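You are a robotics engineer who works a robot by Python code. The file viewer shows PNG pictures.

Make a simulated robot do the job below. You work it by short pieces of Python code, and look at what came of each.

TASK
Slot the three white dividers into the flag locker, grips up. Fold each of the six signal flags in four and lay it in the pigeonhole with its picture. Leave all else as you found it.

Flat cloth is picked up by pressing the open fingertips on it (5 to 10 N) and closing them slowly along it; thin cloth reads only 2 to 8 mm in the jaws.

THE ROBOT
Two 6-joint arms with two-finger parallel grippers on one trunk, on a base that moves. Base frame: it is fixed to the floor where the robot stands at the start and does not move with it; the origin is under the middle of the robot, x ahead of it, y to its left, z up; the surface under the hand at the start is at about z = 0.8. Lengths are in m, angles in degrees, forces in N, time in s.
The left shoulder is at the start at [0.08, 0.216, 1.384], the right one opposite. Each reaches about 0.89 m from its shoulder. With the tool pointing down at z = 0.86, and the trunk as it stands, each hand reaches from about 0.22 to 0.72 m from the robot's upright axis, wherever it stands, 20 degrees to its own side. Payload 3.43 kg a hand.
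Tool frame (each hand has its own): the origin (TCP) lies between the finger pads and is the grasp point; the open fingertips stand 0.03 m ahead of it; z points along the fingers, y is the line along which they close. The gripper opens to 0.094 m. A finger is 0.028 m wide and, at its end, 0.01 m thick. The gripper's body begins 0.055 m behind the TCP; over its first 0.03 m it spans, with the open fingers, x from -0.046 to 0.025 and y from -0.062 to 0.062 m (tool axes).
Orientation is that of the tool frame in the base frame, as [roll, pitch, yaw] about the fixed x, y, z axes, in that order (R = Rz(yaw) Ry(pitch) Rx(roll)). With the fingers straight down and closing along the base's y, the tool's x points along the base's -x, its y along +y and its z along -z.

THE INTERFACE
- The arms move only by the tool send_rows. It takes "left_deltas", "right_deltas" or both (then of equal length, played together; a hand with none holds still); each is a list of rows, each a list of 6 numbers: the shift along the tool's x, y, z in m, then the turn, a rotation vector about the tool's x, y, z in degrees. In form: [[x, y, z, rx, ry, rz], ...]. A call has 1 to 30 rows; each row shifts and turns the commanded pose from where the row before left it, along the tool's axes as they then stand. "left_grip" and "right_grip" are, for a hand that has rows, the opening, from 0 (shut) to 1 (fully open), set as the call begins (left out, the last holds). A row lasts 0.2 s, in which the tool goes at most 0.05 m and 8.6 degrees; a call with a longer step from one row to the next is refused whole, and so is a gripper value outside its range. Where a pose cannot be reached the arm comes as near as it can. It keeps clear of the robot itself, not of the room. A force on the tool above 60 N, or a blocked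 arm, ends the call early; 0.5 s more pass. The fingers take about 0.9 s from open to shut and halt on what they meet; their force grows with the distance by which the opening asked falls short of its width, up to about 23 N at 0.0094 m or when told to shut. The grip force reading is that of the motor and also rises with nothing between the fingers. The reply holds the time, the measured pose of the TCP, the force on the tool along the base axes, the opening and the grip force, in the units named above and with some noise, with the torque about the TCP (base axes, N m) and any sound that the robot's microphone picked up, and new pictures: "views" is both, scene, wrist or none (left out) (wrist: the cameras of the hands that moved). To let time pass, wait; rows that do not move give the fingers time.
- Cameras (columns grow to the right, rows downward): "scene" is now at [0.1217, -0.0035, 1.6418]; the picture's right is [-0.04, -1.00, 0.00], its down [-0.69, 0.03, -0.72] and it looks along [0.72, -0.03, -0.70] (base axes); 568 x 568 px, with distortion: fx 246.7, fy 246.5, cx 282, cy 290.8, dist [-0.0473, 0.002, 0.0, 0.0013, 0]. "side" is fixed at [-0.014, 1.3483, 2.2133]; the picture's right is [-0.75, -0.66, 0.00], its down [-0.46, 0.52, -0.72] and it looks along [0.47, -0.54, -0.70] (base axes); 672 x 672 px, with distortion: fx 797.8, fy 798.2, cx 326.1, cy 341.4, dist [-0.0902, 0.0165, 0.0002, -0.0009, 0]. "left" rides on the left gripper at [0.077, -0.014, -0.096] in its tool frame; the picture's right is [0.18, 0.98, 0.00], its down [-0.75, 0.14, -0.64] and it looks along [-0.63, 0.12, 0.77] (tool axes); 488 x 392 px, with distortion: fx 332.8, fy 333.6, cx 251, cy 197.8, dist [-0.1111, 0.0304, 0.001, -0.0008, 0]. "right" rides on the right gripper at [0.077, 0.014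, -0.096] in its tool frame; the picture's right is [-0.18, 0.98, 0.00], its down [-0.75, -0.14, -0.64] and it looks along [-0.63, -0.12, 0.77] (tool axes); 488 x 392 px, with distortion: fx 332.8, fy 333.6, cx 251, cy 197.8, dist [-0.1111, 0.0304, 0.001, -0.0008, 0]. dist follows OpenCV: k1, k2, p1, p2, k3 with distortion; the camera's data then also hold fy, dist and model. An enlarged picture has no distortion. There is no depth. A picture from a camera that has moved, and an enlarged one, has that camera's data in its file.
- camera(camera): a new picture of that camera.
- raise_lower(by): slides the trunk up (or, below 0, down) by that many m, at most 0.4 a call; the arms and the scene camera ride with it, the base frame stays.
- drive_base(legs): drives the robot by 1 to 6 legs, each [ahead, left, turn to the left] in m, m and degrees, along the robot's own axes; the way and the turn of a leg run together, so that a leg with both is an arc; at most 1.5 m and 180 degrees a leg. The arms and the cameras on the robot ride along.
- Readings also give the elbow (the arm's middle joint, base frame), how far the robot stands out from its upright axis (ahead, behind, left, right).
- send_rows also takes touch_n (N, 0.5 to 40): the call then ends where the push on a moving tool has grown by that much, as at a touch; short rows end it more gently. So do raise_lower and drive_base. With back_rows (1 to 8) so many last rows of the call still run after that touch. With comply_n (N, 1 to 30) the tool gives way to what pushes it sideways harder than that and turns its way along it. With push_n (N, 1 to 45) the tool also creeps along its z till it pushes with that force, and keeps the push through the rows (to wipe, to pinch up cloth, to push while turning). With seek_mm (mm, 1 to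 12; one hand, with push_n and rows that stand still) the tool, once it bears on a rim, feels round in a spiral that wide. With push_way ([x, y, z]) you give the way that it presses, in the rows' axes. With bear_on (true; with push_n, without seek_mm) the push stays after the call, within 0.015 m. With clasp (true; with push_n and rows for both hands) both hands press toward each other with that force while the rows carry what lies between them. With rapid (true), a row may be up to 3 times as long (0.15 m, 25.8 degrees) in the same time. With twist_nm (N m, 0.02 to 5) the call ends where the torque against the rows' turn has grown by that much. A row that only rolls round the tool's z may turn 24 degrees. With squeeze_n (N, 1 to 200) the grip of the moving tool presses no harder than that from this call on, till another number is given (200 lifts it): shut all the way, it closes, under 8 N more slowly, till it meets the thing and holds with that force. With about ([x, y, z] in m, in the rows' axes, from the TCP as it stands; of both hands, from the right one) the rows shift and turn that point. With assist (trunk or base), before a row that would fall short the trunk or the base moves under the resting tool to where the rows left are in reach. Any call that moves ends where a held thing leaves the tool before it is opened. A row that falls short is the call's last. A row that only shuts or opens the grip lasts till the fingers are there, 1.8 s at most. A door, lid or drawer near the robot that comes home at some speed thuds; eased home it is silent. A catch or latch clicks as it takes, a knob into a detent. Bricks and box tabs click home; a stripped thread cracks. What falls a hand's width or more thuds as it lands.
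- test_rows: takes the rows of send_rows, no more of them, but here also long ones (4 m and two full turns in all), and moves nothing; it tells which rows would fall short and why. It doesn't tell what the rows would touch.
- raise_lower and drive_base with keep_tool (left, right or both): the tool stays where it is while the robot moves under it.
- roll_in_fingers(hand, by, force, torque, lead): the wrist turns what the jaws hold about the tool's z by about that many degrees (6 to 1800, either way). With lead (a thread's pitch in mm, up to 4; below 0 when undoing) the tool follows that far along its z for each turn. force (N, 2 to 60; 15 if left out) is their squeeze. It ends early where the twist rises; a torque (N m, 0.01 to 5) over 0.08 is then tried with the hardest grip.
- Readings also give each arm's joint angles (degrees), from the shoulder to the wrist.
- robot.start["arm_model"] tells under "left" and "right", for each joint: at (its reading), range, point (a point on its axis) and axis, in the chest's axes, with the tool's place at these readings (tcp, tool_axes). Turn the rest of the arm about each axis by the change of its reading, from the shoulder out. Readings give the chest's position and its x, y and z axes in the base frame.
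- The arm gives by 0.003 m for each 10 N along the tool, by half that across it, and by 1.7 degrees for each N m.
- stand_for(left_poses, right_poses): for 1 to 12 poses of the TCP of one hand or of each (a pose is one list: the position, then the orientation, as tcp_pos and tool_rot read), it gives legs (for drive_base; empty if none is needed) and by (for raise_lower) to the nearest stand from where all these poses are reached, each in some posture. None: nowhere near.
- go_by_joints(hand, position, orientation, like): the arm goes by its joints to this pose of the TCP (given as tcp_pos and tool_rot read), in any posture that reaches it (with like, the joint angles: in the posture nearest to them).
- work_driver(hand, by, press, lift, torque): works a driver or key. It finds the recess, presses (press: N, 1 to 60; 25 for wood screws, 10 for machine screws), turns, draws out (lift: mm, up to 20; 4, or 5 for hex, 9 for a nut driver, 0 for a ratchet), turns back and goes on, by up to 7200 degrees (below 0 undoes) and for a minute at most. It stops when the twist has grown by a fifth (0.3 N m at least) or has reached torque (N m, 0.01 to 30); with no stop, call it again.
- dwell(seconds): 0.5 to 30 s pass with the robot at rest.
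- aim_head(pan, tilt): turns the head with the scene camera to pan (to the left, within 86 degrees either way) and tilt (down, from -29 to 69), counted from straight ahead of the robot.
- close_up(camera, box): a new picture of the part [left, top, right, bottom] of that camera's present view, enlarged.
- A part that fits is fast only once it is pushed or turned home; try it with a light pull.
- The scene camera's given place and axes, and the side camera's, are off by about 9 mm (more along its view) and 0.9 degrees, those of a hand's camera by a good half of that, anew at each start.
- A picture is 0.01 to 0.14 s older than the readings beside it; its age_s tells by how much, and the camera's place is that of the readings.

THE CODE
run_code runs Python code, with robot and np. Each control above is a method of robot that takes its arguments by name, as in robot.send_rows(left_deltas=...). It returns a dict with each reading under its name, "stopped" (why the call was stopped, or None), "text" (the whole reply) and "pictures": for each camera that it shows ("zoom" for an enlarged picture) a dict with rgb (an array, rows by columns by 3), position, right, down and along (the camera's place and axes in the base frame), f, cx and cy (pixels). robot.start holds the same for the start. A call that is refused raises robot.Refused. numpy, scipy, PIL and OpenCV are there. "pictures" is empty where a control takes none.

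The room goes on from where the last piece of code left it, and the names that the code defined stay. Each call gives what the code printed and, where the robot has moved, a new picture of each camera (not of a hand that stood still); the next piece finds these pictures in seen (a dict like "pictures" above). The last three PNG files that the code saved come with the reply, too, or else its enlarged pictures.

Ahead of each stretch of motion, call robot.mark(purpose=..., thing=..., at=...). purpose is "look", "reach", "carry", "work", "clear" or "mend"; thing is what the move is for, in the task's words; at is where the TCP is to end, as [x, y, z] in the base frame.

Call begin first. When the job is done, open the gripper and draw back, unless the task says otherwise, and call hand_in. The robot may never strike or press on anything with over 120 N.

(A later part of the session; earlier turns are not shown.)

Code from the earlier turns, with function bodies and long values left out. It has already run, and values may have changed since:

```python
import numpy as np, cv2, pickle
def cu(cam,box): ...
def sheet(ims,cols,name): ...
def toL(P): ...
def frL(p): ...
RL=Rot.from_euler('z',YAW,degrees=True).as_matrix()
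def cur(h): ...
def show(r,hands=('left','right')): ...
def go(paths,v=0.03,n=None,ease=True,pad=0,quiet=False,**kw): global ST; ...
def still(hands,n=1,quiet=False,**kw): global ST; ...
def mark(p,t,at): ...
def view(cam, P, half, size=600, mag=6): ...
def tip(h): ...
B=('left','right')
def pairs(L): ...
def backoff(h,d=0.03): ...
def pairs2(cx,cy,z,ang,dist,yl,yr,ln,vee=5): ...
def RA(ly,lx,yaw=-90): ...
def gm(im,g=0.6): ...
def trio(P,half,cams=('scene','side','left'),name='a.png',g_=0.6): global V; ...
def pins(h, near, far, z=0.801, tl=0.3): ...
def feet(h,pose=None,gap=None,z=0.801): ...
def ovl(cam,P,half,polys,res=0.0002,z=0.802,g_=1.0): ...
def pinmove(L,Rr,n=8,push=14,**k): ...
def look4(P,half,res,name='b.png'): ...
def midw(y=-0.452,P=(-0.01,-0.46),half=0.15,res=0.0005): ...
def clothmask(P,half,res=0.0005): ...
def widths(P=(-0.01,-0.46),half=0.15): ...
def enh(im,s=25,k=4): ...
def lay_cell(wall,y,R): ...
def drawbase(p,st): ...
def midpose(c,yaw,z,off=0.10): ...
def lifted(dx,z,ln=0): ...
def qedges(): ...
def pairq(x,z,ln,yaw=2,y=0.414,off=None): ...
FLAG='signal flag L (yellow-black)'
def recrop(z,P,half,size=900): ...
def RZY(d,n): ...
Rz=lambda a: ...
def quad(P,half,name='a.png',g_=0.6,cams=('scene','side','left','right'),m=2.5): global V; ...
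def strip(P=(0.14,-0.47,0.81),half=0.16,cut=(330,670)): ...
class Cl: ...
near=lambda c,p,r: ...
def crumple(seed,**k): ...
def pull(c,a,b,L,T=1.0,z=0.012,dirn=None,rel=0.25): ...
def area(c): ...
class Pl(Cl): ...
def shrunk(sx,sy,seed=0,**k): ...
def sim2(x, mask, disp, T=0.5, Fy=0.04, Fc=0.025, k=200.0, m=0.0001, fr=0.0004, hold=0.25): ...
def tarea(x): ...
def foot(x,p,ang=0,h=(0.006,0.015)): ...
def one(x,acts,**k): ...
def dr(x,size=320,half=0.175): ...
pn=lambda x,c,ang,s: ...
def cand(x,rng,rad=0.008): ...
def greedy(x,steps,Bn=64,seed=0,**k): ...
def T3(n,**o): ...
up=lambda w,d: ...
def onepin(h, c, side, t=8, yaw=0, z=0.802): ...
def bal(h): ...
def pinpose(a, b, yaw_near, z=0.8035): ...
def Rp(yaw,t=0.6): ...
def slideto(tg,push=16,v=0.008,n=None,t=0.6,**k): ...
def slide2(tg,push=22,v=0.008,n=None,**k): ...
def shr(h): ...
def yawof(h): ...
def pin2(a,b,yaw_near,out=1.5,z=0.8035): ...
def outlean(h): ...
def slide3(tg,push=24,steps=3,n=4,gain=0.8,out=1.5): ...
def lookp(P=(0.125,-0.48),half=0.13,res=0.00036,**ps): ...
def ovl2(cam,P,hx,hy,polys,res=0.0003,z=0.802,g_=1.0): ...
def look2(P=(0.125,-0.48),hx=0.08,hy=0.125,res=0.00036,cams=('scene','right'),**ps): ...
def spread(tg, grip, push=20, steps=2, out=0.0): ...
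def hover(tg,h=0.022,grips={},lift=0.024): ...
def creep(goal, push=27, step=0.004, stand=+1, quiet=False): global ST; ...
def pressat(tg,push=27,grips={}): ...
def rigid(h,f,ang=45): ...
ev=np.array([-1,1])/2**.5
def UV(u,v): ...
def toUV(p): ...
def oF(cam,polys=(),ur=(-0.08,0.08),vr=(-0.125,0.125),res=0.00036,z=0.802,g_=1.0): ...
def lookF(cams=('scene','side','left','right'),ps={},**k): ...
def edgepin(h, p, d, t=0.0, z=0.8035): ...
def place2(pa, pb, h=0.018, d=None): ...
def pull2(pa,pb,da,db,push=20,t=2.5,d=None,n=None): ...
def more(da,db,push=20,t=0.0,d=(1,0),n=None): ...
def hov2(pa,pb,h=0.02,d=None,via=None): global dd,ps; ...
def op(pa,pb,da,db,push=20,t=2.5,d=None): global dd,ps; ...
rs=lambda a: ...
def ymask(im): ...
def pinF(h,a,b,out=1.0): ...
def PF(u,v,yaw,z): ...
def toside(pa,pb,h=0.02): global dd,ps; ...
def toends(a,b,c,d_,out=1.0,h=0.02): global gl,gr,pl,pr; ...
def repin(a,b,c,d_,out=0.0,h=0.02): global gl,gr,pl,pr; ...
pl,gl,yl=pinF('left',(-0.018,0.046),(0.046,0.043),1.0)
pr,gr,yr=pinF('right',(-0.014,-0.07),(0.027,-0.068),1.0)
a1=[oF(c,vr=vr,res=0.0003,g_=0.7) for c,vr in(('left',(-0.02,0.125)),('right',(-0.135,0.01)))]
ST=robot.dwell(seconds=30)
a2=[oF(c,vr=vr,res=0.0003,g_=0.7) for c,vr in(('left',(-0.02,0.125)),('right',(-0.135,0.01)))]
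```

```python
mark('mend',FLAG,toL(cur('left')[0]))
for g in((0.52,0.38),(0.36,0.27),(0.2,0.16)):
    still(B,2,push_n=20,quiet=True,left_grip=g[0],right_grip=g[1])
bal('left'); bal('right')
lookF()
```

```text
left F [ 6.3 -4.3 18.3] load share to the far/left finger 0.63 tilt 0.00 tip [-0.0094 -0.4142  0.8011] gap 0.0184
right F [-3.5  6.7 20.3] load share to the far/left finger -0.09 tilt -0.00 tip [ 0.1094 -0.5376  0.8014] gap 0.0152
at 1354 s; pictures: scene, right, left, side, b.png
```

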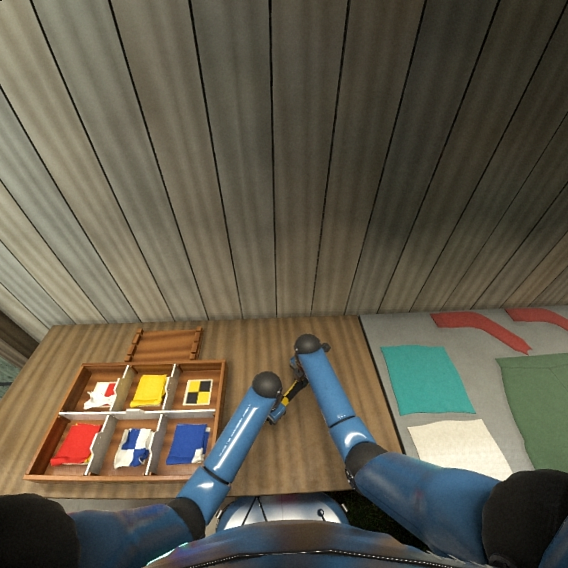

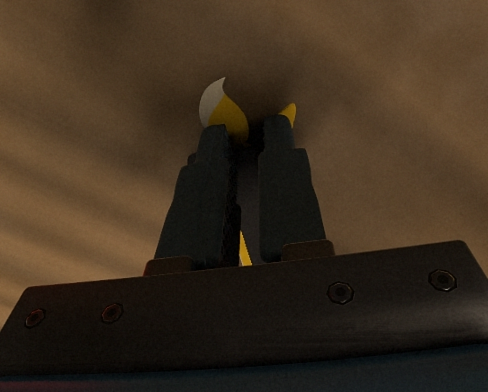

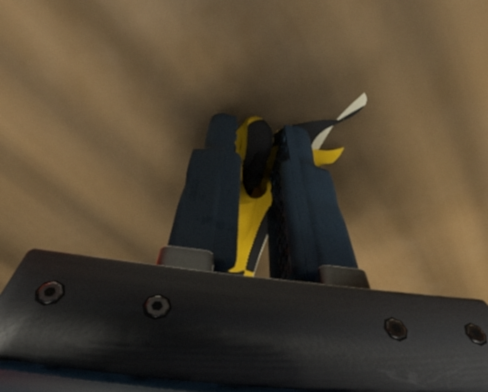

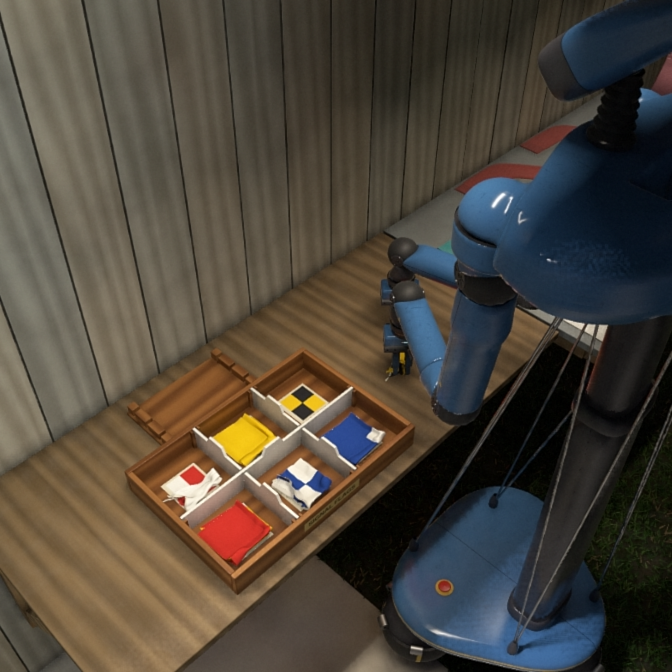

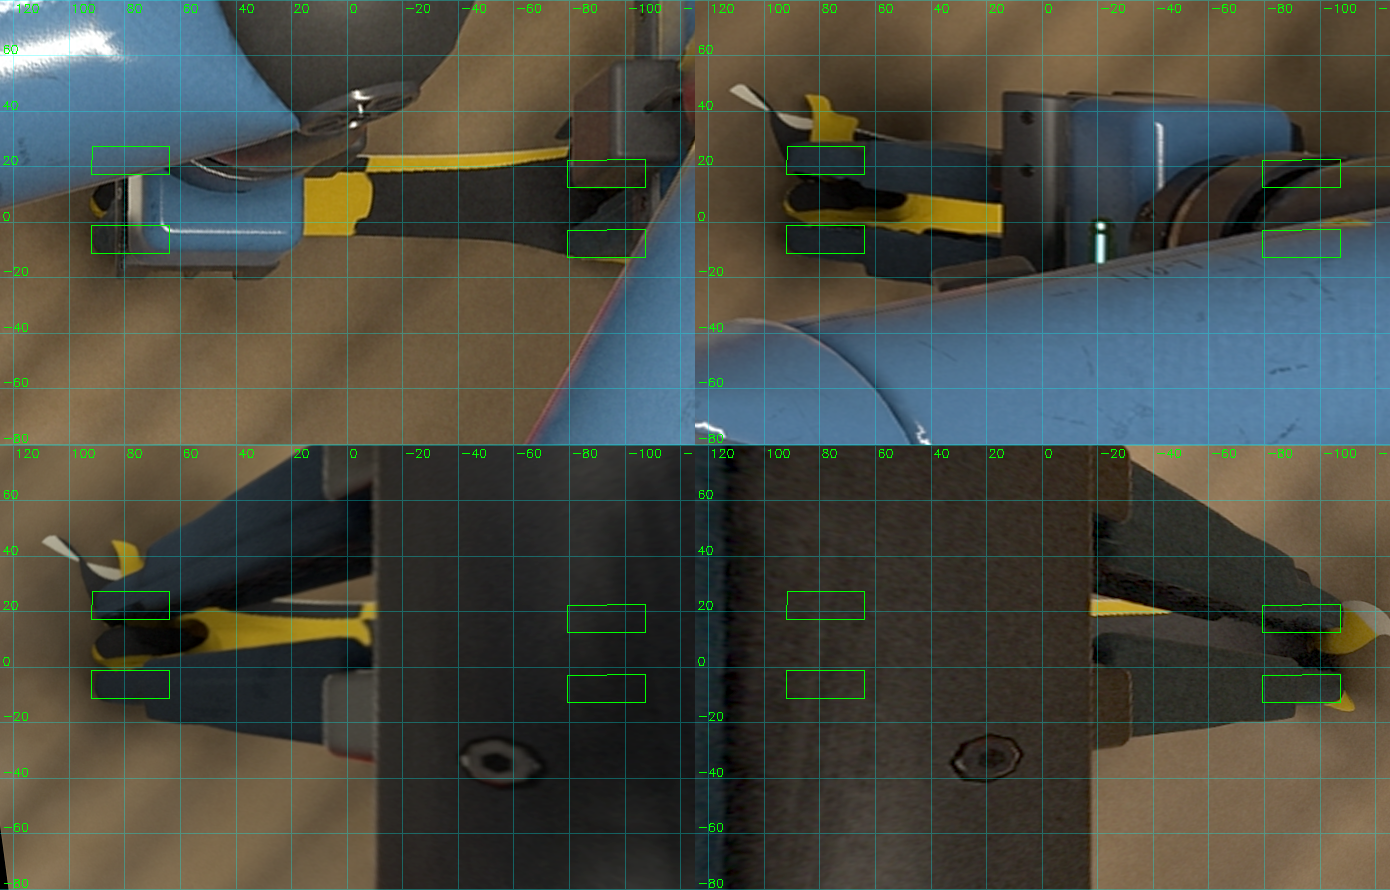

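```python
still(B,2,push_n=24,quiet=True,left_grip=0.09,right_grip=0.07)
still(B,3,quiet=True,left_grip=0,right_grip=0)
for h in B: print(h,ST[h+'_finger_gap'],ST[h+'_grasp_force'])
go({k:[(cur(k)[0]+np.array([0,0,0.022]),cur(k)[1])] for k in B},v=0.008,pad=3,quiet=True); show(ST)
lookF(z=0.808)
```

```text
left 0.003 7.9
right 0.0052 3.2
t=1362.6 stop=None H=1.396 base=[0.3746, 0.2048, -3.5]
 left L=[-0.0113 -0.4122  0.8398] rot=[-179.4, -2.8, 131.8] F=[-1.1, 0.9, -1.6] gap=0.0024 gf=6.1 J=[-31.4, 0.8, 0.0, 97.7, -0.1, -101.5, -13.3]
 right L=[ 0.1096 -0.5399  0.8424] rot=[179.1, -1.5, -48.5] F=[-1.3, 2.5, 0.8] gap=0.0018 gf=23.5 J=[-16.9, 13.3, 0.0, 82.6, -1.8, -95.9, -118.2]
left_mean force: [-0.85, 1.0, -1.71]
right_mean force: [-0.95, 2.17, 0.72]
left joints allow a turn about the tool's z of: [150.0, -180.0]
right joints allow a turn about the tool's z of: [290.0, -50.0]
at 1363 s; pictures: scene, right, left, side, b.png
```

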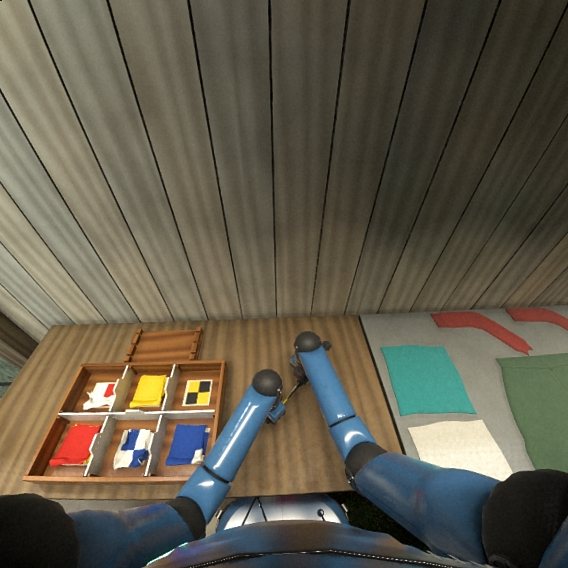

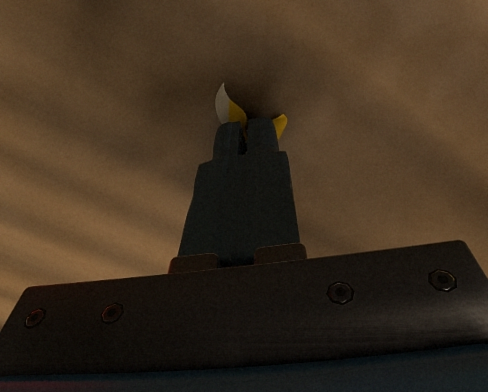

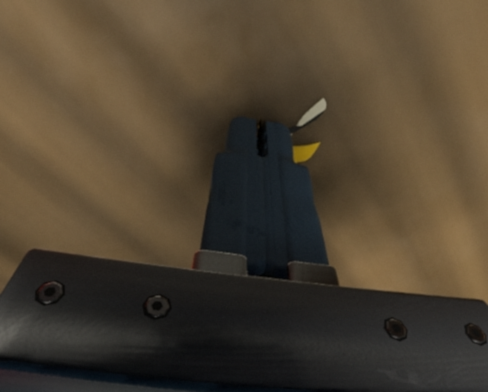

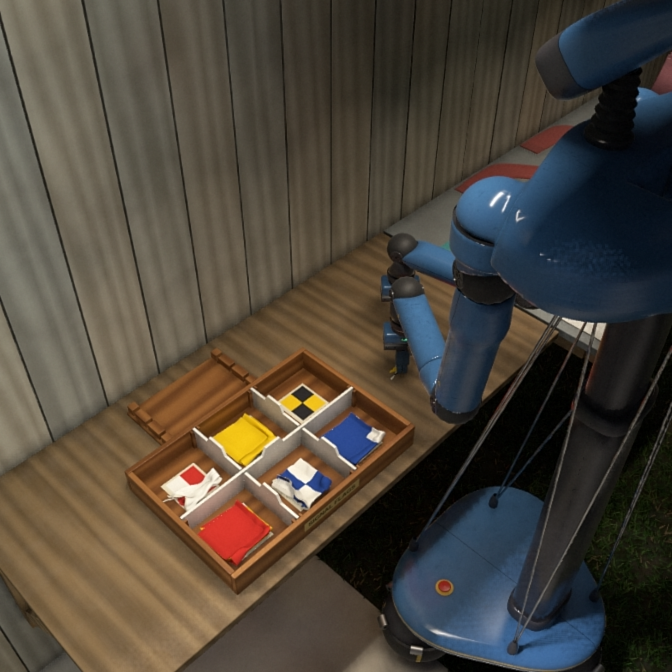

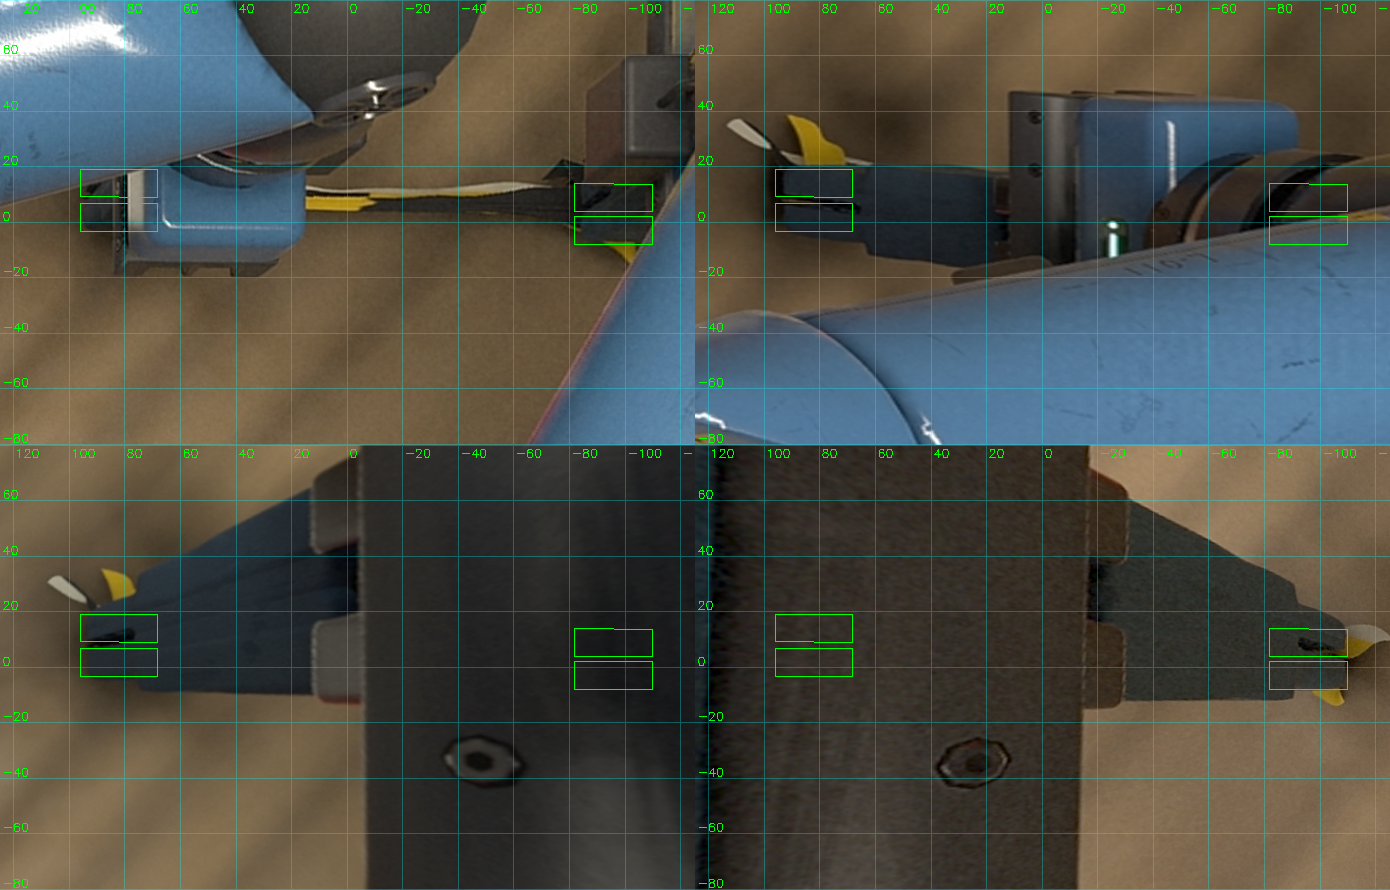

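```python
still(['left'],3,quiet=True,left_grip=0,squeeze_n=200); print(ST['left_grasp_force'],ST['left_finger_gap'])
evW=RL@np.array([*ev,0])
def stretch(dv,n=3):
    go({'left':[(cur('left')[0]+evW*dv/2,None)],'right':[(cur('right')[0]-evW*dv/2,None)]},n=n,pad=3,quiet=True)
    fl=np.array(ST['left_mean force'])@evW; fr=np.array(ST['right_mean force'])@evW
    print('spacing %.3f  pull L %.1f R %.1f  gaps %.4f %.4f  %s'%(toUV(tip('left'))[1]-toUV(tip('right'))[1],-fl,fr,ST['left_finger_gap'],ST['right_finger_gap'],ST['stopped']))
mark('mend',FLAG,toL(cur('left')[0]+evW*0.03))
for i in range(3):
    stretch(0.02)
    if ST['stopped']: break
lookF(z=0.808,vr=(-0.16,0.15),ur=(-0.05,0.06),res=0.0004)
```

```text
6.6 0.0024
spacing 0.196  pull L 3.9 R 6.2  gaps 0.0024 0.0018  None
spacing 0.213  pull L 8.2 R 8.4  gaps 0.0024 0.0018  None
spacing 0.233  pull L 9.4 R 9.0  gaps 0.0022 0.0018  None
at 1368 s; pictures: scene, right, left, side, b.png
```

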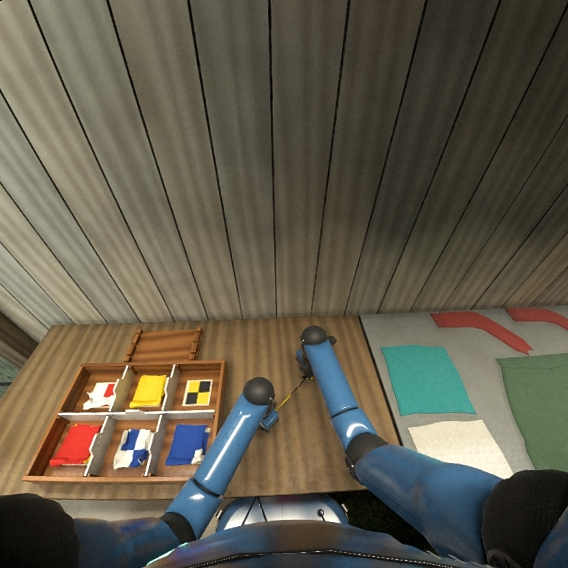

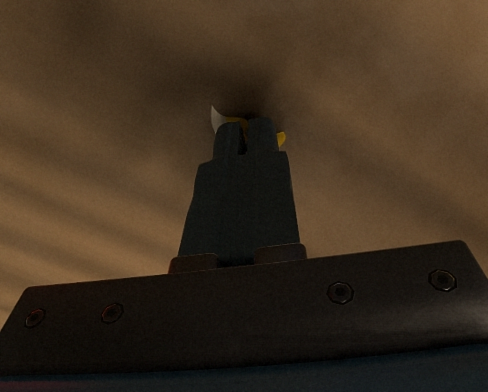

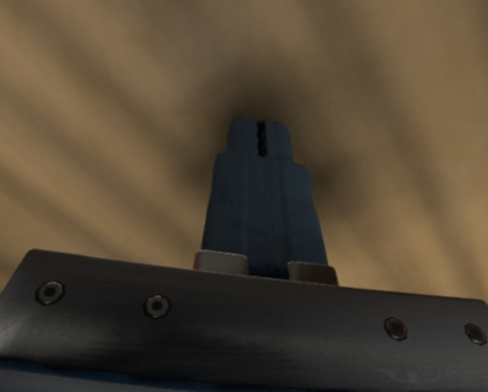

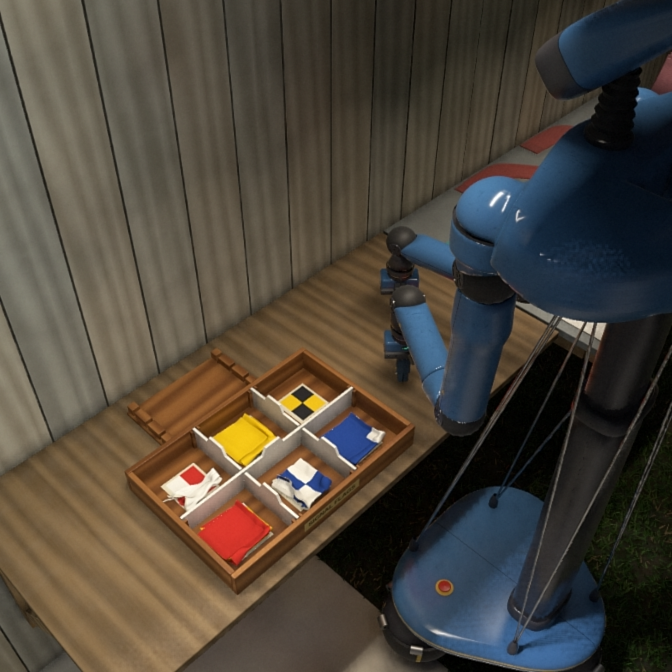

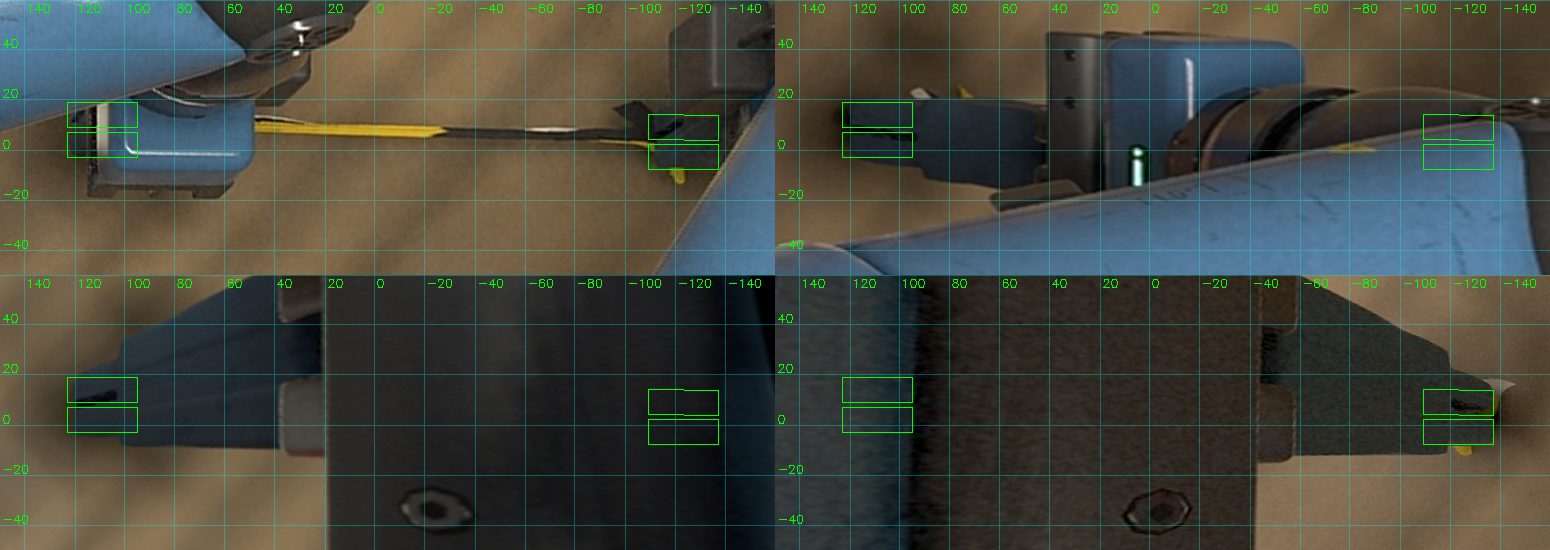

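```python
mark('mend',FLAG,toL(cur('left')[0]-evW*0.02))
for i in range(2):
    stretch(-0.02)
print(ST['left_grasp_force'],ST['right_grasp_force'])
lookF(z=0.808,vr=(-0.16,0.15),ur=(-0.05,0.06),res=0.0004)
```

```text
spacing 0.218  pull L -0.4 R -0.3  gaps 0.0022 0.0018  None
spacing 0.198  pull L -0.8 R -1.3  gaps 0.0022 0.0018  None
5.2 23.0
at 1371 s; pictures: scene, right, left, side, b.png
```

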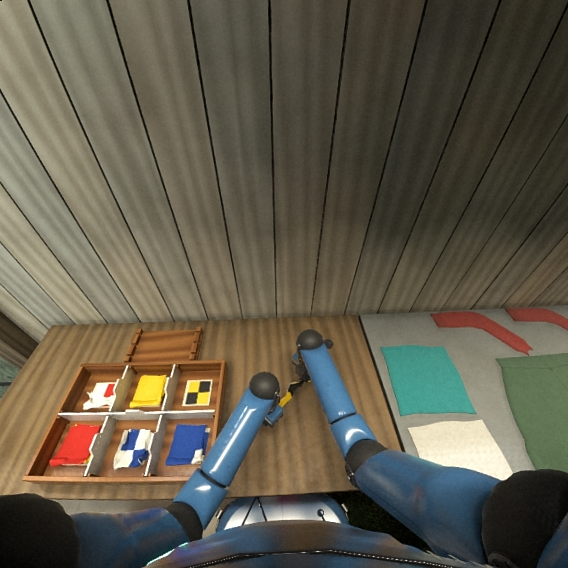

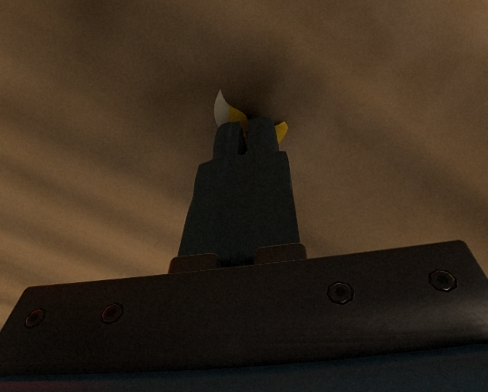

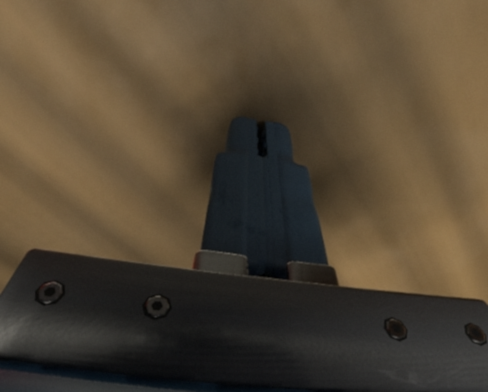

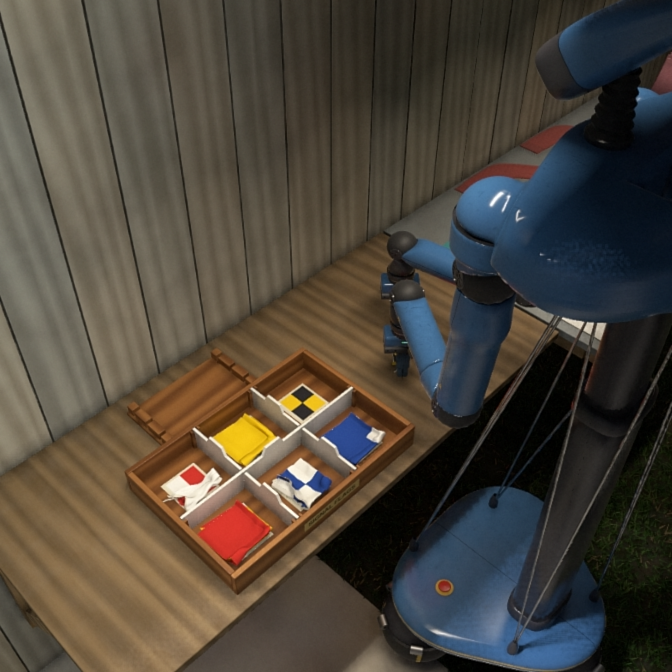

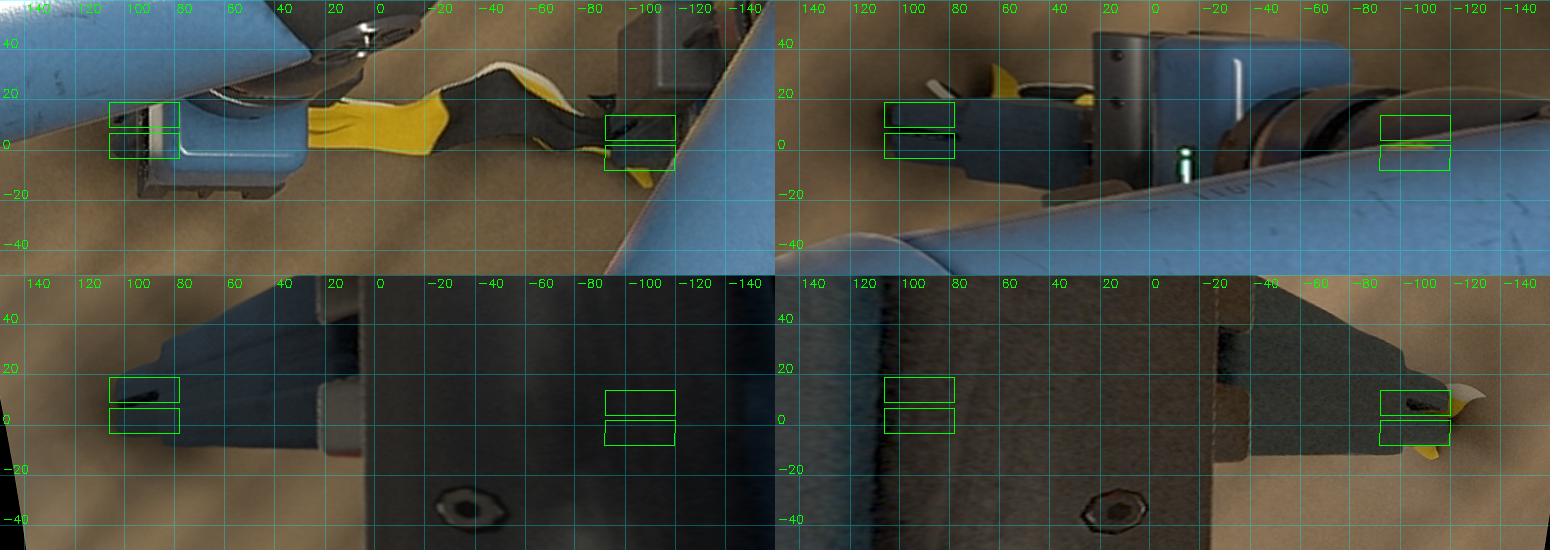

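```python
c=UV(0.01,0.07); c2=UV(0.01,-0.06)
V={}
V['side']=view('side',frL([*c,0.808]),0.06,700,mag=6)
V['scene']=view('scene',frL([*c2,0.808]),0.07,700,mag=6)
z1=cu('left',(170,50,370,250)); z2=cu('right',(150,50,350,250))
rs=lambda a:cv2.resize(a,(700,700),interpolation=cv2.INTER_CUBIC)
sheet([gm(V['side']['rgb'],0.6),gm(V['scene']['rgb'],0.6),gm(rs(z1['rgb']),0.5),gm(rs(z2['rgb']),0.5)],2,'a.png')
```

```text
at 1371 s; pictures: a.png
```

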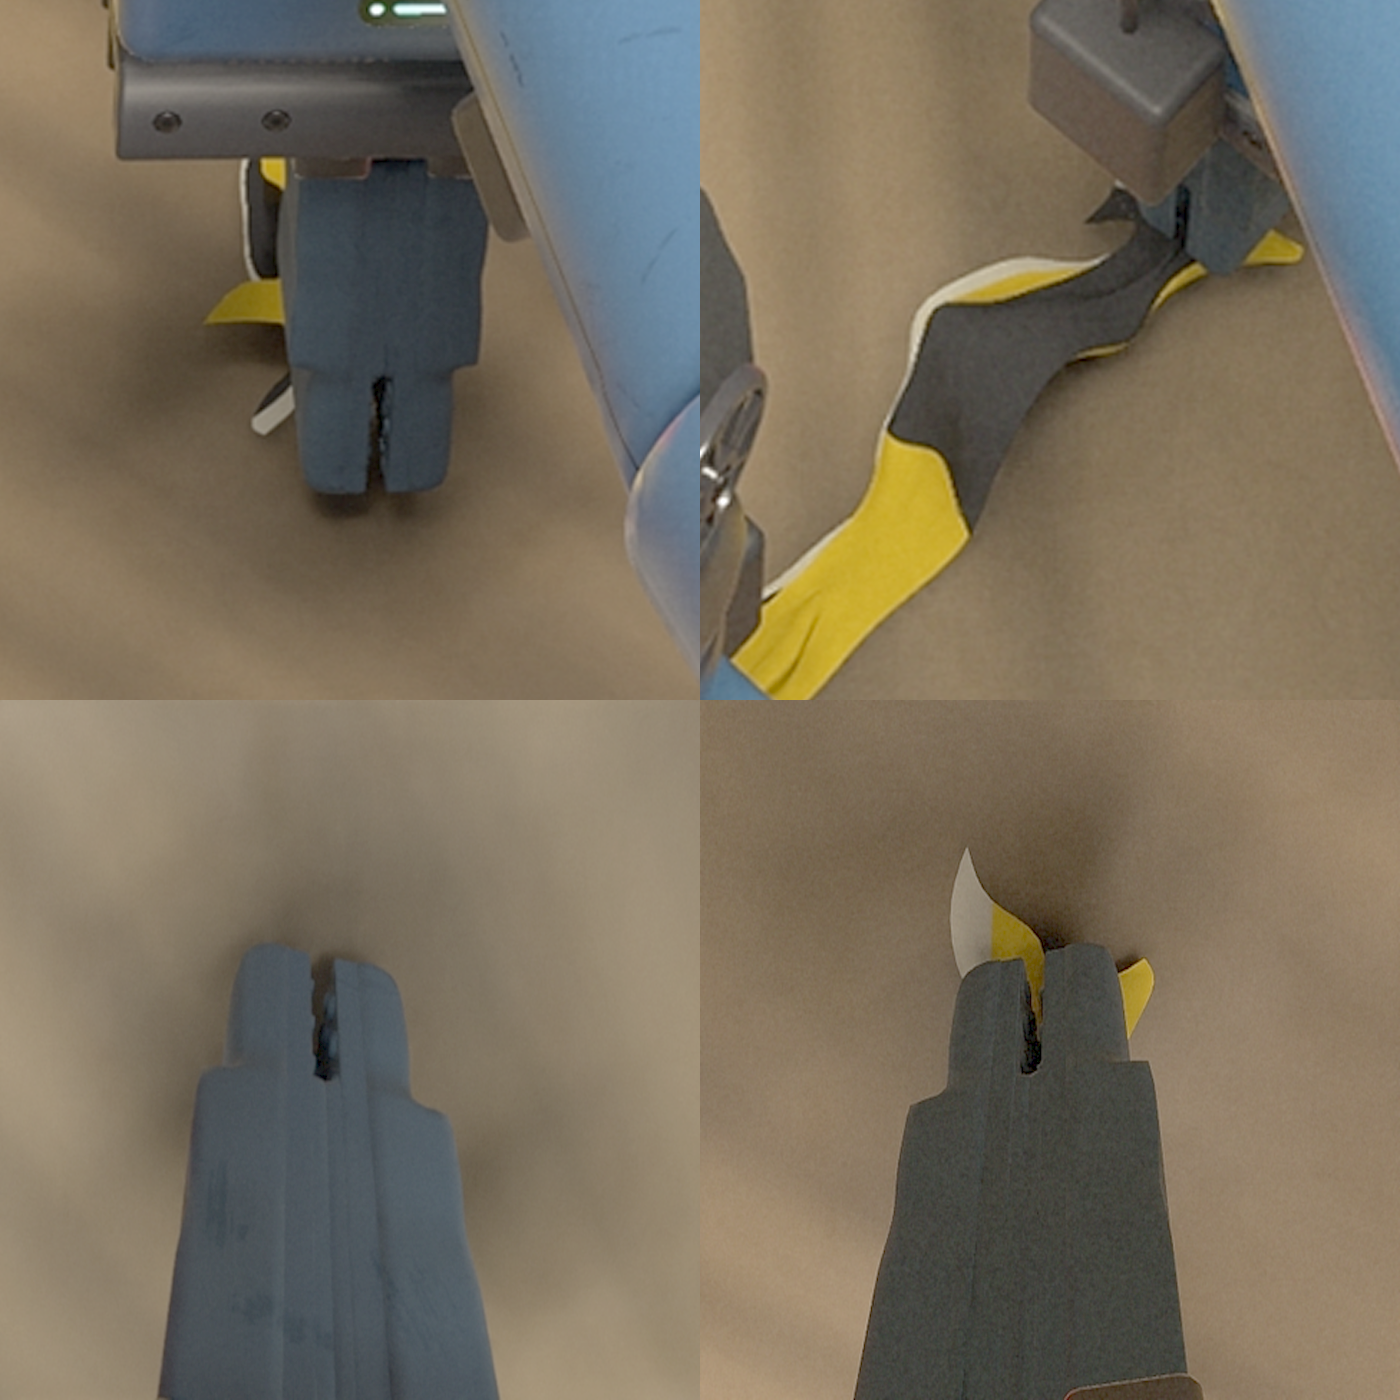

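```python
from scipy.optimize import minimize
class Net:
    def __init__(s,sx,sy,mesh='both',et=0.1,ec=0.1,rel=True,nx=6,ny=12,W=0.112,Ln=0.22,floor=0.15):
        s.nx,s.ny=nx,ny; I,J=np.meshgrid(np.arange(nx+1),np.arange(ny+1),indexing='ij'); s.X0=np.stack([(I/nx-.5)*W,(J/ny-.5)*Ln],-1).reshape(-1,2)
        id_=lambda i,j:i*(ny+1)+j; E=[]
        for i in range(nx+1):
            for j in range(ny+1):
                if i<nx:E.append((id_(i,j),id_(i+1,j)))
                if j<ny:E.append((id_(i,j),id_(i,j+1)))
                if i<nx and j<ny:
                    a=(id_(i,j),id_(i+1,j+1)); b=(id_(i+1,j),id_(i,j+1))
                    E+= [a,b] if mesh=='both' else [a] if (mesh=='single' or (i+j)%2==0) else [b]
        s.E=np.array(E); s.L0=s.len(s.X0); s.P=s.X0*np.array([sx,sy]); s.l0=s.len(s.P); s.et,s.ec,s.rel,s.floor=et,ec,rel,floor
        s.Q=np.array([[id_(i,j),id_(i+1,j),id_(i+1,j+1),id_(i,j+1)] for i in range(nx) for j in range(ny)])
    def len(s,P): return np.linalg.norm(P[s.E[:,0]]-P[s.E[:,1]],axis=1)
    def area(s):
        q=s.P[s.Q]; a=q[:,2]-q[:,0]; b=q[:,3]-q[:,1]; return 0.5*(a[:,0]*b[:,1]-a[:,1]*b[:,0]).sum()*1e4
    def solve(s,fix):
        free=np.ones(len(s.P),bool); free[fix]=False; base=s.l0 if s.rel else s.L0
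        yt=np.where(s.l0>=s.L0-1e-9,1,s.et*base); yc=np.where(s.l0<=s.floor*s.L0+1e-9,1,s.ec*base); P0=s.P.copy()
        capd=np.maximum(s.L0-s.l0,0); flo=np.maximum(s.l0-s.floor*s.L0,0)
        def f(z):
            P=P0.copy(); P[free]=z.reshape(-1,2)*1e-3; d=P[s.E[:,0]]-P[s.E[:,1]]; l=np.linalg.norm(d,axis=1)+1e-9; e=l-s.l0
            pl_=np.clip(e-yt,0,capd)-np.clip(-e-yc,0,flo); el=e-pl_
            En=0.5*el**2+np.where(pl_>0,yt*pl_,-yc*pl_); g=np.zeros_like(P); w=(el/l)[:,None]*d
            np.add.at(g,s.E[:,0],w); np.add.at(g,s.E[:,1],-w); r=P-P0
            s._pl=pl_
            return (En.sum()+0.5*2e-4*(r**2).sum())*1e6,(g+2e-4*r)[free].ravel()*1e3
        r=minimize(f,P0[free].ravel()*1e3,jac=True,method='L-BFGS-B',options=dict(maxiter=400)); f(r.x)
        s.P[free]=r.x.reshape(-1,2)*1e-3; s.l0=s.l0+s._pl
    def under(s,c,hx,hy,ang=0):
        R=np.array([[np.cos(ang),np.sin(ang)],[-np.sin(ang),np.cos(ang)]]); q=(s.P-np.array(c))@R.T
        return np.where((abs(q[:,0])<=hx)&(abs(q[:,1])<=hy))[0]
    def pull(s,pins,n=12):
        fix=np.concatenate([p for p,_ in pins])
        for k in range(n):
            for p,m in pins: s.P[p]+=np.array(m)/n
            s.solve(fix)
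    def relax(s):
        for k in range(6): s.solve([])
    def G(s): return s.P.reshape(s.nx+1,s.ny+1,2)
    def dims(s): g=s.G(); return np.linalg.norm(g[s.nx//2,0]-g[s.nx//2,-1]),np.linalg.norm(g[0,s.ny//2]-g[-1,s.ny//2])
def trial(**k):
    o=[]
    n=Net(0.39,0.72,**k); y0,_=n.dims(); a0=n.area()
    n.pull([(n.under((0.017,0),0.006,0.0145),(0.0145,0)),(n.under((-0.017,0),0.006,0.0145),(-0.0145,0))]); y1,x1=n.dims(); n.relax(); y2,x2=n.dims()
    o+=['xop dy %.1f back %.1f dA %.0f'%((y1-y0)*100,(x1-x2)*100,n.area()-a0)]
    n=Net(0.62,0.55,**k); a0=n.area(); d2=lambda:np.linalg.norm(n.G()[0,-1]-n.G()[-1,n.ny//2]); e0=d2(); an=np.arctan2(0.033,0.042); m=0.016*np.array([np.cos(an),np.sin(an)])
    n.pull([(n.under((0.021,0.047),0.006,0.0145,an),m),(n.under((-0.021,0.014),0.006,0.0145,an),-m)]); e1=d2(); n.relax()
    o+=['bias d2 %.1f %.1f dA %.0f'%((e1-e0)*100,(d2()-e0)*100,n.area()-a0)]
    n=Net(0.68,0.53,**k); a0=n.area()
    n.pull([(n.under((a*0.025,b*0.052),0.006,0.0145),(a*0.01,b*0.027)) for a in(1,-1) for b in(1,-1)]); y1,x1=n.dims(); n.relax(); y2,x2=n.dims()
    o+=['ypull waist %.1f %.1f len %.1f back %.1f dA %.0f'%(x1*100,x2*100,y1*100,(y1-y2)*100,n.area()-a0)]
    print(k,*o,sep=' | ')
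import time; t0=time.time()
print('seen: xop dy -2.6 back 0.1 dA 0 | bias d2 -2.2 -1.7 dA 4 | ypull waist 5.4 5.8 len 17.0 back 1.7 dA 17')
for mesh in('both','alt'):
    for et,ec,rel in((0.1,0.1,True),(0.1,0.03,True),(0.08,0.02,False)):
        trial(mesh=mesh,et=et,ec=ec,rel=rel)
print(time.time()-t0)
```

```text
seen: xop dy -2.6 back 0.1 dA 0 | bias d2 -2.2 -1.7 dA 4 | ypull waist 5.4 5.8 len 17.0 back 1.7 dA 17
{'mesh': 'both', 'et': 0.1, 'ec': 0.1, 'rel': True} | xop dy -1.2 back 0.7 dA 6 | bias d2 -0.8 -0.4 dA 4 | ypull waist 5.5 5.9 len 15.2 back 1.3 dA 15
{'mesh': 'both', 'et': 0.1, 'ec': 0.03, 'rel': True} | xop dy -2.5 back 0.5 dA -2 | bias d2 -1.8 -1.6 dA -8 | ypull waist 3.8 3.9 len 14.7 back 1.1 dA -9
{'mesh': 'both', 'et': 0.08, 'ec': 0.02, 'rel': False} | xop dy -2.1 back 0.7 dA 0 | bias d2 -1.6 -1.3 dA -7 | ypull waist 4.2 4.4 len 14.7 back 1.1 dA -6
{'mesh': 'alt', 'et': 0.1, 'ec': 0.1, 'rel': True} | xop dy -1.2 back 0.6 dA 6 | bias d2 -1.1 -0.6 dA 0 | ypull waist 6.6 6.9 len 15.4 back 1.3 dA 24
{'mesh': 'alt', 'et': 0.1, 'ec': 0.03, 'rel': True} | xop dy -1.8 back 0.5 dA 1 | bias d2 -2.1 -1.8 dA -8 | ypull waist 5.1 5.2 len 15.5 back 1.1 dA 8
{'mesh': 'alt', 'et': 0.08, 'ec': 0.02, 'rel': False} | xop dy -1.8 back 0.6 dA 1 | bias d2 -1.8 -1.4 dA -7 | ypull waist 5.1 5.3 len 15.3 back 1.3 dA 8
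5.683072805404663
at 1371 s; pictures: none, as the robot has not moved
```

```python
def pinF_(s,pins):
    d=s.P[s.E[:,0]]-s.P[s.E[:,1]]; l=np.linalg.norm(d,axis=1); w=((l-s.l0)/l)[:,None]*d; g=np.zeros_like(s.P)
    np.add.at(g,s.E[:,0],w); np.add.at(g,s.E[:,1],-w); return max(np.linalg.norm(g[p].sum(0)) for p,_ in pins)*1e3
def draw(nets,name='a.png',sc=2200):
    ims=[]
    for n in nets:
        im=np.full((300,560,3),255,np.uint8); c=n.P.mean(0); q=((n.P-c)[:,::-1]*sc+[280,150]).astype(int)
        for (a,b),r in zip(n.E,n.l0/n.L0): cv2.line(im,tuple(q[a]),tuple(q[b]),(int(255*(1-r)),int(160*r),0),1)
        cv2.putText(im,'%.0f'%n.area(),(5,20),0,0.6,(0,0,0)); ims.append(im)
    sheet(ims,3,name)
import copy
KW=[dict(mesh='alt',et=0.1,ec=0.05),dict(mesh='both',et=0.1,ec=0.07)]
out=[]
for k in KW:
    trial(**k)
    n=Net(0.68,0.53,**k); pins=[(n.under((a*0.025,b*0.052),0.006,0.0145),(a*0.01,b*0.031)) for a in(1,-1) for b in(1,-1)]
    n.pull(pins); f1=pinF_(n,pins); n.pull([(p,(np.sign(m[0])*0.009,np.sign(m[1])*0.01)) for p,m in pins],4); print('held %.1f slipped %.1f'%(f1,pinF_(n,pins)),n.area())
    for Lf,Wf in((0.21,0.104),(0.225,0.104),(0.24,0.104)):
        n=Net(0.4,0.7,**k); g=np.arange(len(n.P)).reshape(7,13); pins=[]
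        for i,a in((0,-1),(6,1)):
            for j,b in((0,-1),(12,1)): pins.append((np.array([g[i,j]]),np.array([a*Wf/2,b*Lf/2])-n.P[g[i,j]]))
        n.pull(pins,20); f=pinF_(n,pins); a1=n.area(); n.relax(); print('corners',Lf,'F %.1f area %.0f %.0f'%(f,a1,n.area()),np.round(n.dims(),3)); out.append(copy.deepcopy(n))
draw(out)
```

```text
{'mesh': 'alt', 'et': 0.1, 'ec': 0.05} | xop dy -1.6 back 0.5 dA 3 | bias d2 -1.6 -1.3 dA -5 | ypull waist 5.6 5.7 len 15.4 back 1.2 dA 16
held 14.0 slipped 23.2 141.60805413527916
corners 0.21 F 12.1 area 91 84 [0.16  0.036]
corners 0.225 F 12.8 area 93 86 [0.171 0.03 ]
corners 0.24 F 14.1 area 99 92 [0.181 0.034]
{'mesh': 'both', 'et': 0.1, 'ec': 0.07} | xop dy -1.5 back 0.6 dA 4 | bias d2 -1.2 -0.8 dA -1 | ypull waist 4.7 5.0 len 14.9 back 1.2 dA 8
held 22.1 slipped 35.0 128.51444682560742
corners 0.21 F 16.9 area 86 79 [0.158 0.032]
corners 0.225 F 18.4 area 86 78 [0.168 0.026]
corners 0.24 F 19.7 area 89 81 [0.178 0.026]
at 1371 s; pictures: a.png
```

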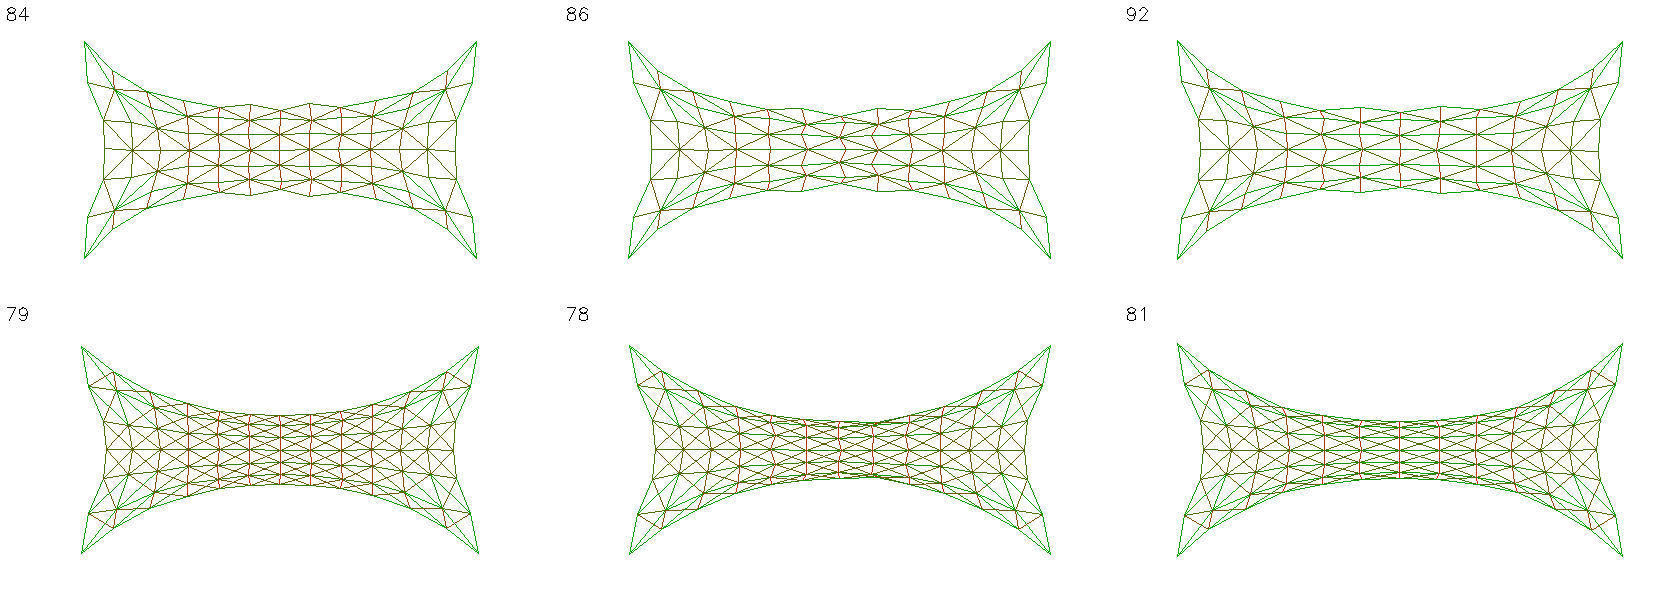

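```python
import os; print(os.cpu_count())
def solve2(s,fix):
    free=np.ones(len(s.P),bool); free[fix]=False; base=s.l0 if s.rel else s.L0; N=len(s.P); a_,b_=s.E[:,0],s.E[:,1]
    yt=s.et*base; yc=s.ec*base; P0=s.P.copy(); capd=np.maximum(s.L0-s.l0,0); flo=np.maximum(s.l0-s.floor*s.L0,0); m=free[:,None]
    def f(z):
        r=z.reshape(-1,2)*1e-3*m; P=P0+r; d=P[a_]-P[b_]; l=np.sqrt((d*d).sum(1))+1e-9; e=l-s.l0
        pl_=np.clip(e-yt,0,capd)-np.clip(-e-yc,0,flo); el=e-pl_; w=(el/l)[:,None]*d
        g=np.stack([np.bincount(a_,w[:,i],N)-np.bincount(b_,w[:,i],N) for i in(0,1)],1); s._pl=pl_
        return ((0.5*el**2+np.where(pl_>0,yt*pl_,-yc*pl_)).sum()+1e-4*(r*r).sum())*1e6,((g+2e-4*r)*m).ravel()*1e3
    r=minimize(f,np.zeros(2*N),jac=True,method='L-BFGS-B',options=dict(maxiter=120,ftol=1e-6)); f(r.x)
    s.P=P0+r.x.reshape(-1,2)*1e-3*m; s.l0=s.l0+s._pl
Net.solve=solve2
def relax(s):
    for k in range(2): s.solve([])
Net.relax=relax
def width_at(n,y):
    g=n.G(); return [np.interp(y,*(lambda e:(np.sort(e[:,1]),e[np.argsort(e[:,1]),0]))(g[i])) for i in(0,-1)]
def randop(n,rng):
    g=n.G(); t=rng.random()
    if t<0.3:     # across, single pins
        y=rng.uniform(g[3,0,1]+0.005,g[3,-1,1]-0.005); lo,hi=width_at(n,y); ins=rng.choice([0.001,0.004,0.008]); a,b=lo+ins,hi-ins
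        if b-a<0.028: c=(a+b)/2; a,b=c-0.014,c+0.014
        d=rng.uniform(0.004,0.018); return ('x',y,ins,d),[((a,y),0,(-d,0)),((b,y),0,(d,0))]
    if t<0.55:    # any two single pins
        i,j=rng.integers(len(n.P),size=2); a,b=n.P[i],n.P[j]; L=np.linalg.norm(a-b)
        if L<0.028 or L>0.1: return randop(n,rng)
        e=(b-a)/L; d=rng.uniform(0.004,0.016); an=np.arctan2(e[1],e[0]); return ('2',L,np.degrees(an),d),[(a,an,-d*e),(b,an,d*e)]
    S=rng.choice([0.105,0.105,0.12,0.14]); lo_,hi_=g[3,0,1]-0.003,g[3,-1,1]+0.003
    if hi_-lo_<S: y0=(lo_+hi_)/2
    else: y0=rng.uniform(lo_+S/2,hi_-S/2)
    ins=rng.choice([0.002,0.006,0.012]); dv=rng.uniform(0.0,0.025); P=[]; du=rng.uniform(0,0.02,2)
    for b,du_ in zip((-1,1),du):
        y=y0+b*S/2; lo,hi=width_at(n,y); a,c=lo+ins,hi-ins
        if c-a<0.012: m=(a+c)/2; a,c=m-0.006,m+0.006
        du_=min(du_,max(0,(0.104-(c-a))/2)); P+=[((a,y),0,(-du_,b*dv)),((c,y),0,(du_,b*dv))]
    return ('4',S,y0,ins,dv,*du),P
def apply(n,P,steps=5):
    m=copy.copy(n); m.P=n.P.copy(); m.l0=n.l0.copy(); pins=[(m.under(c,0.0062,0.0148,an),d) for c,an,d in P]
    if any(len(p)==0 for p,_ in pins): return None,0
    al=np.concatenate([p for p,_ in pins])
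    if len(set(al))<len(al): return None,0
    m.pull(pins,steps); F=pinF_(m,pins); m.relax(); return m,F
def greedy(n,k,cands,Fmax,rng):
    L=[]
    for s_ in range(k):
        best=None
        for c in range(cands):
            d,P=randop(n,rng); m,F=apply(n,P)
            if m is None or F>Fmax: continue
            sc=m.area()+0.25*(((m.l0/m.L0)**2).mean())*246
            if best is None or sc>best[0]: best=(sc,m,d,F)
        n=best[1]; L.append(n); print(best[2][0],np.round(best[2][1:],3),'F %.0f area %.0f'%(best[3],n.area()),np.round(n.dims(),3))
    return L
rng=np.random.default_rng(0); t0=time.time()
Ls=greedy(Net(0.28,0.8,mesh='alt',et=0.1,ec=0.05),12,70,16,rng); print(time.time()-t0); draw(Ls)
```

```text
2
4 [ 0.14  -0.     0.002  0.016  0.02   0.019] F 14 area 80 [0.177 0.028]
4 [ 0.12  -0.024  0.002  0.01   0.012  0.014] F 16 area 91 [0.175 0.035]
4 [0.105 0.021 0.002 0.002 0.018 0.015] F 12 area 103 [0.175 0.041]
4 [ 0.105 -0.028  0.002  0.006  0.017  0.006] F 9 area 112 [0.173 0.043]
x [0.012 0.004 0.015] F 7 area 118 [0.171 0.066]
4 [0.105 0.042 0.002 0.003 0.019 0.017] F 15 area 125 [0.164 0.072]
4 [0.14  0.008 0.002 0.015 0.008 0.018] F 12 area 135 [0.171 0.069]
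4 [0.14  0.004 0.002 0.02  0.001 0.001] F 16 area 140 [0.175 0.069]
4 [0.105 0.014 0.002 0.    0.018 0.011] F 15 area 149 [0.174 0.07 ]
4 [ 0.105 -0.013  0.002  0.003  0.009  0.014] F 11 area 155 [0.173 0.083]
2 [   0.048 -133.01     0.016] F 7 area 158 [0.182 0.083]
4 [0.12  0.039 0.002 0.011 0.014 0.004] F 13 area 164 [0.182 0.083]
77.54838275909424
at 1371 s; pictures: a.png
```

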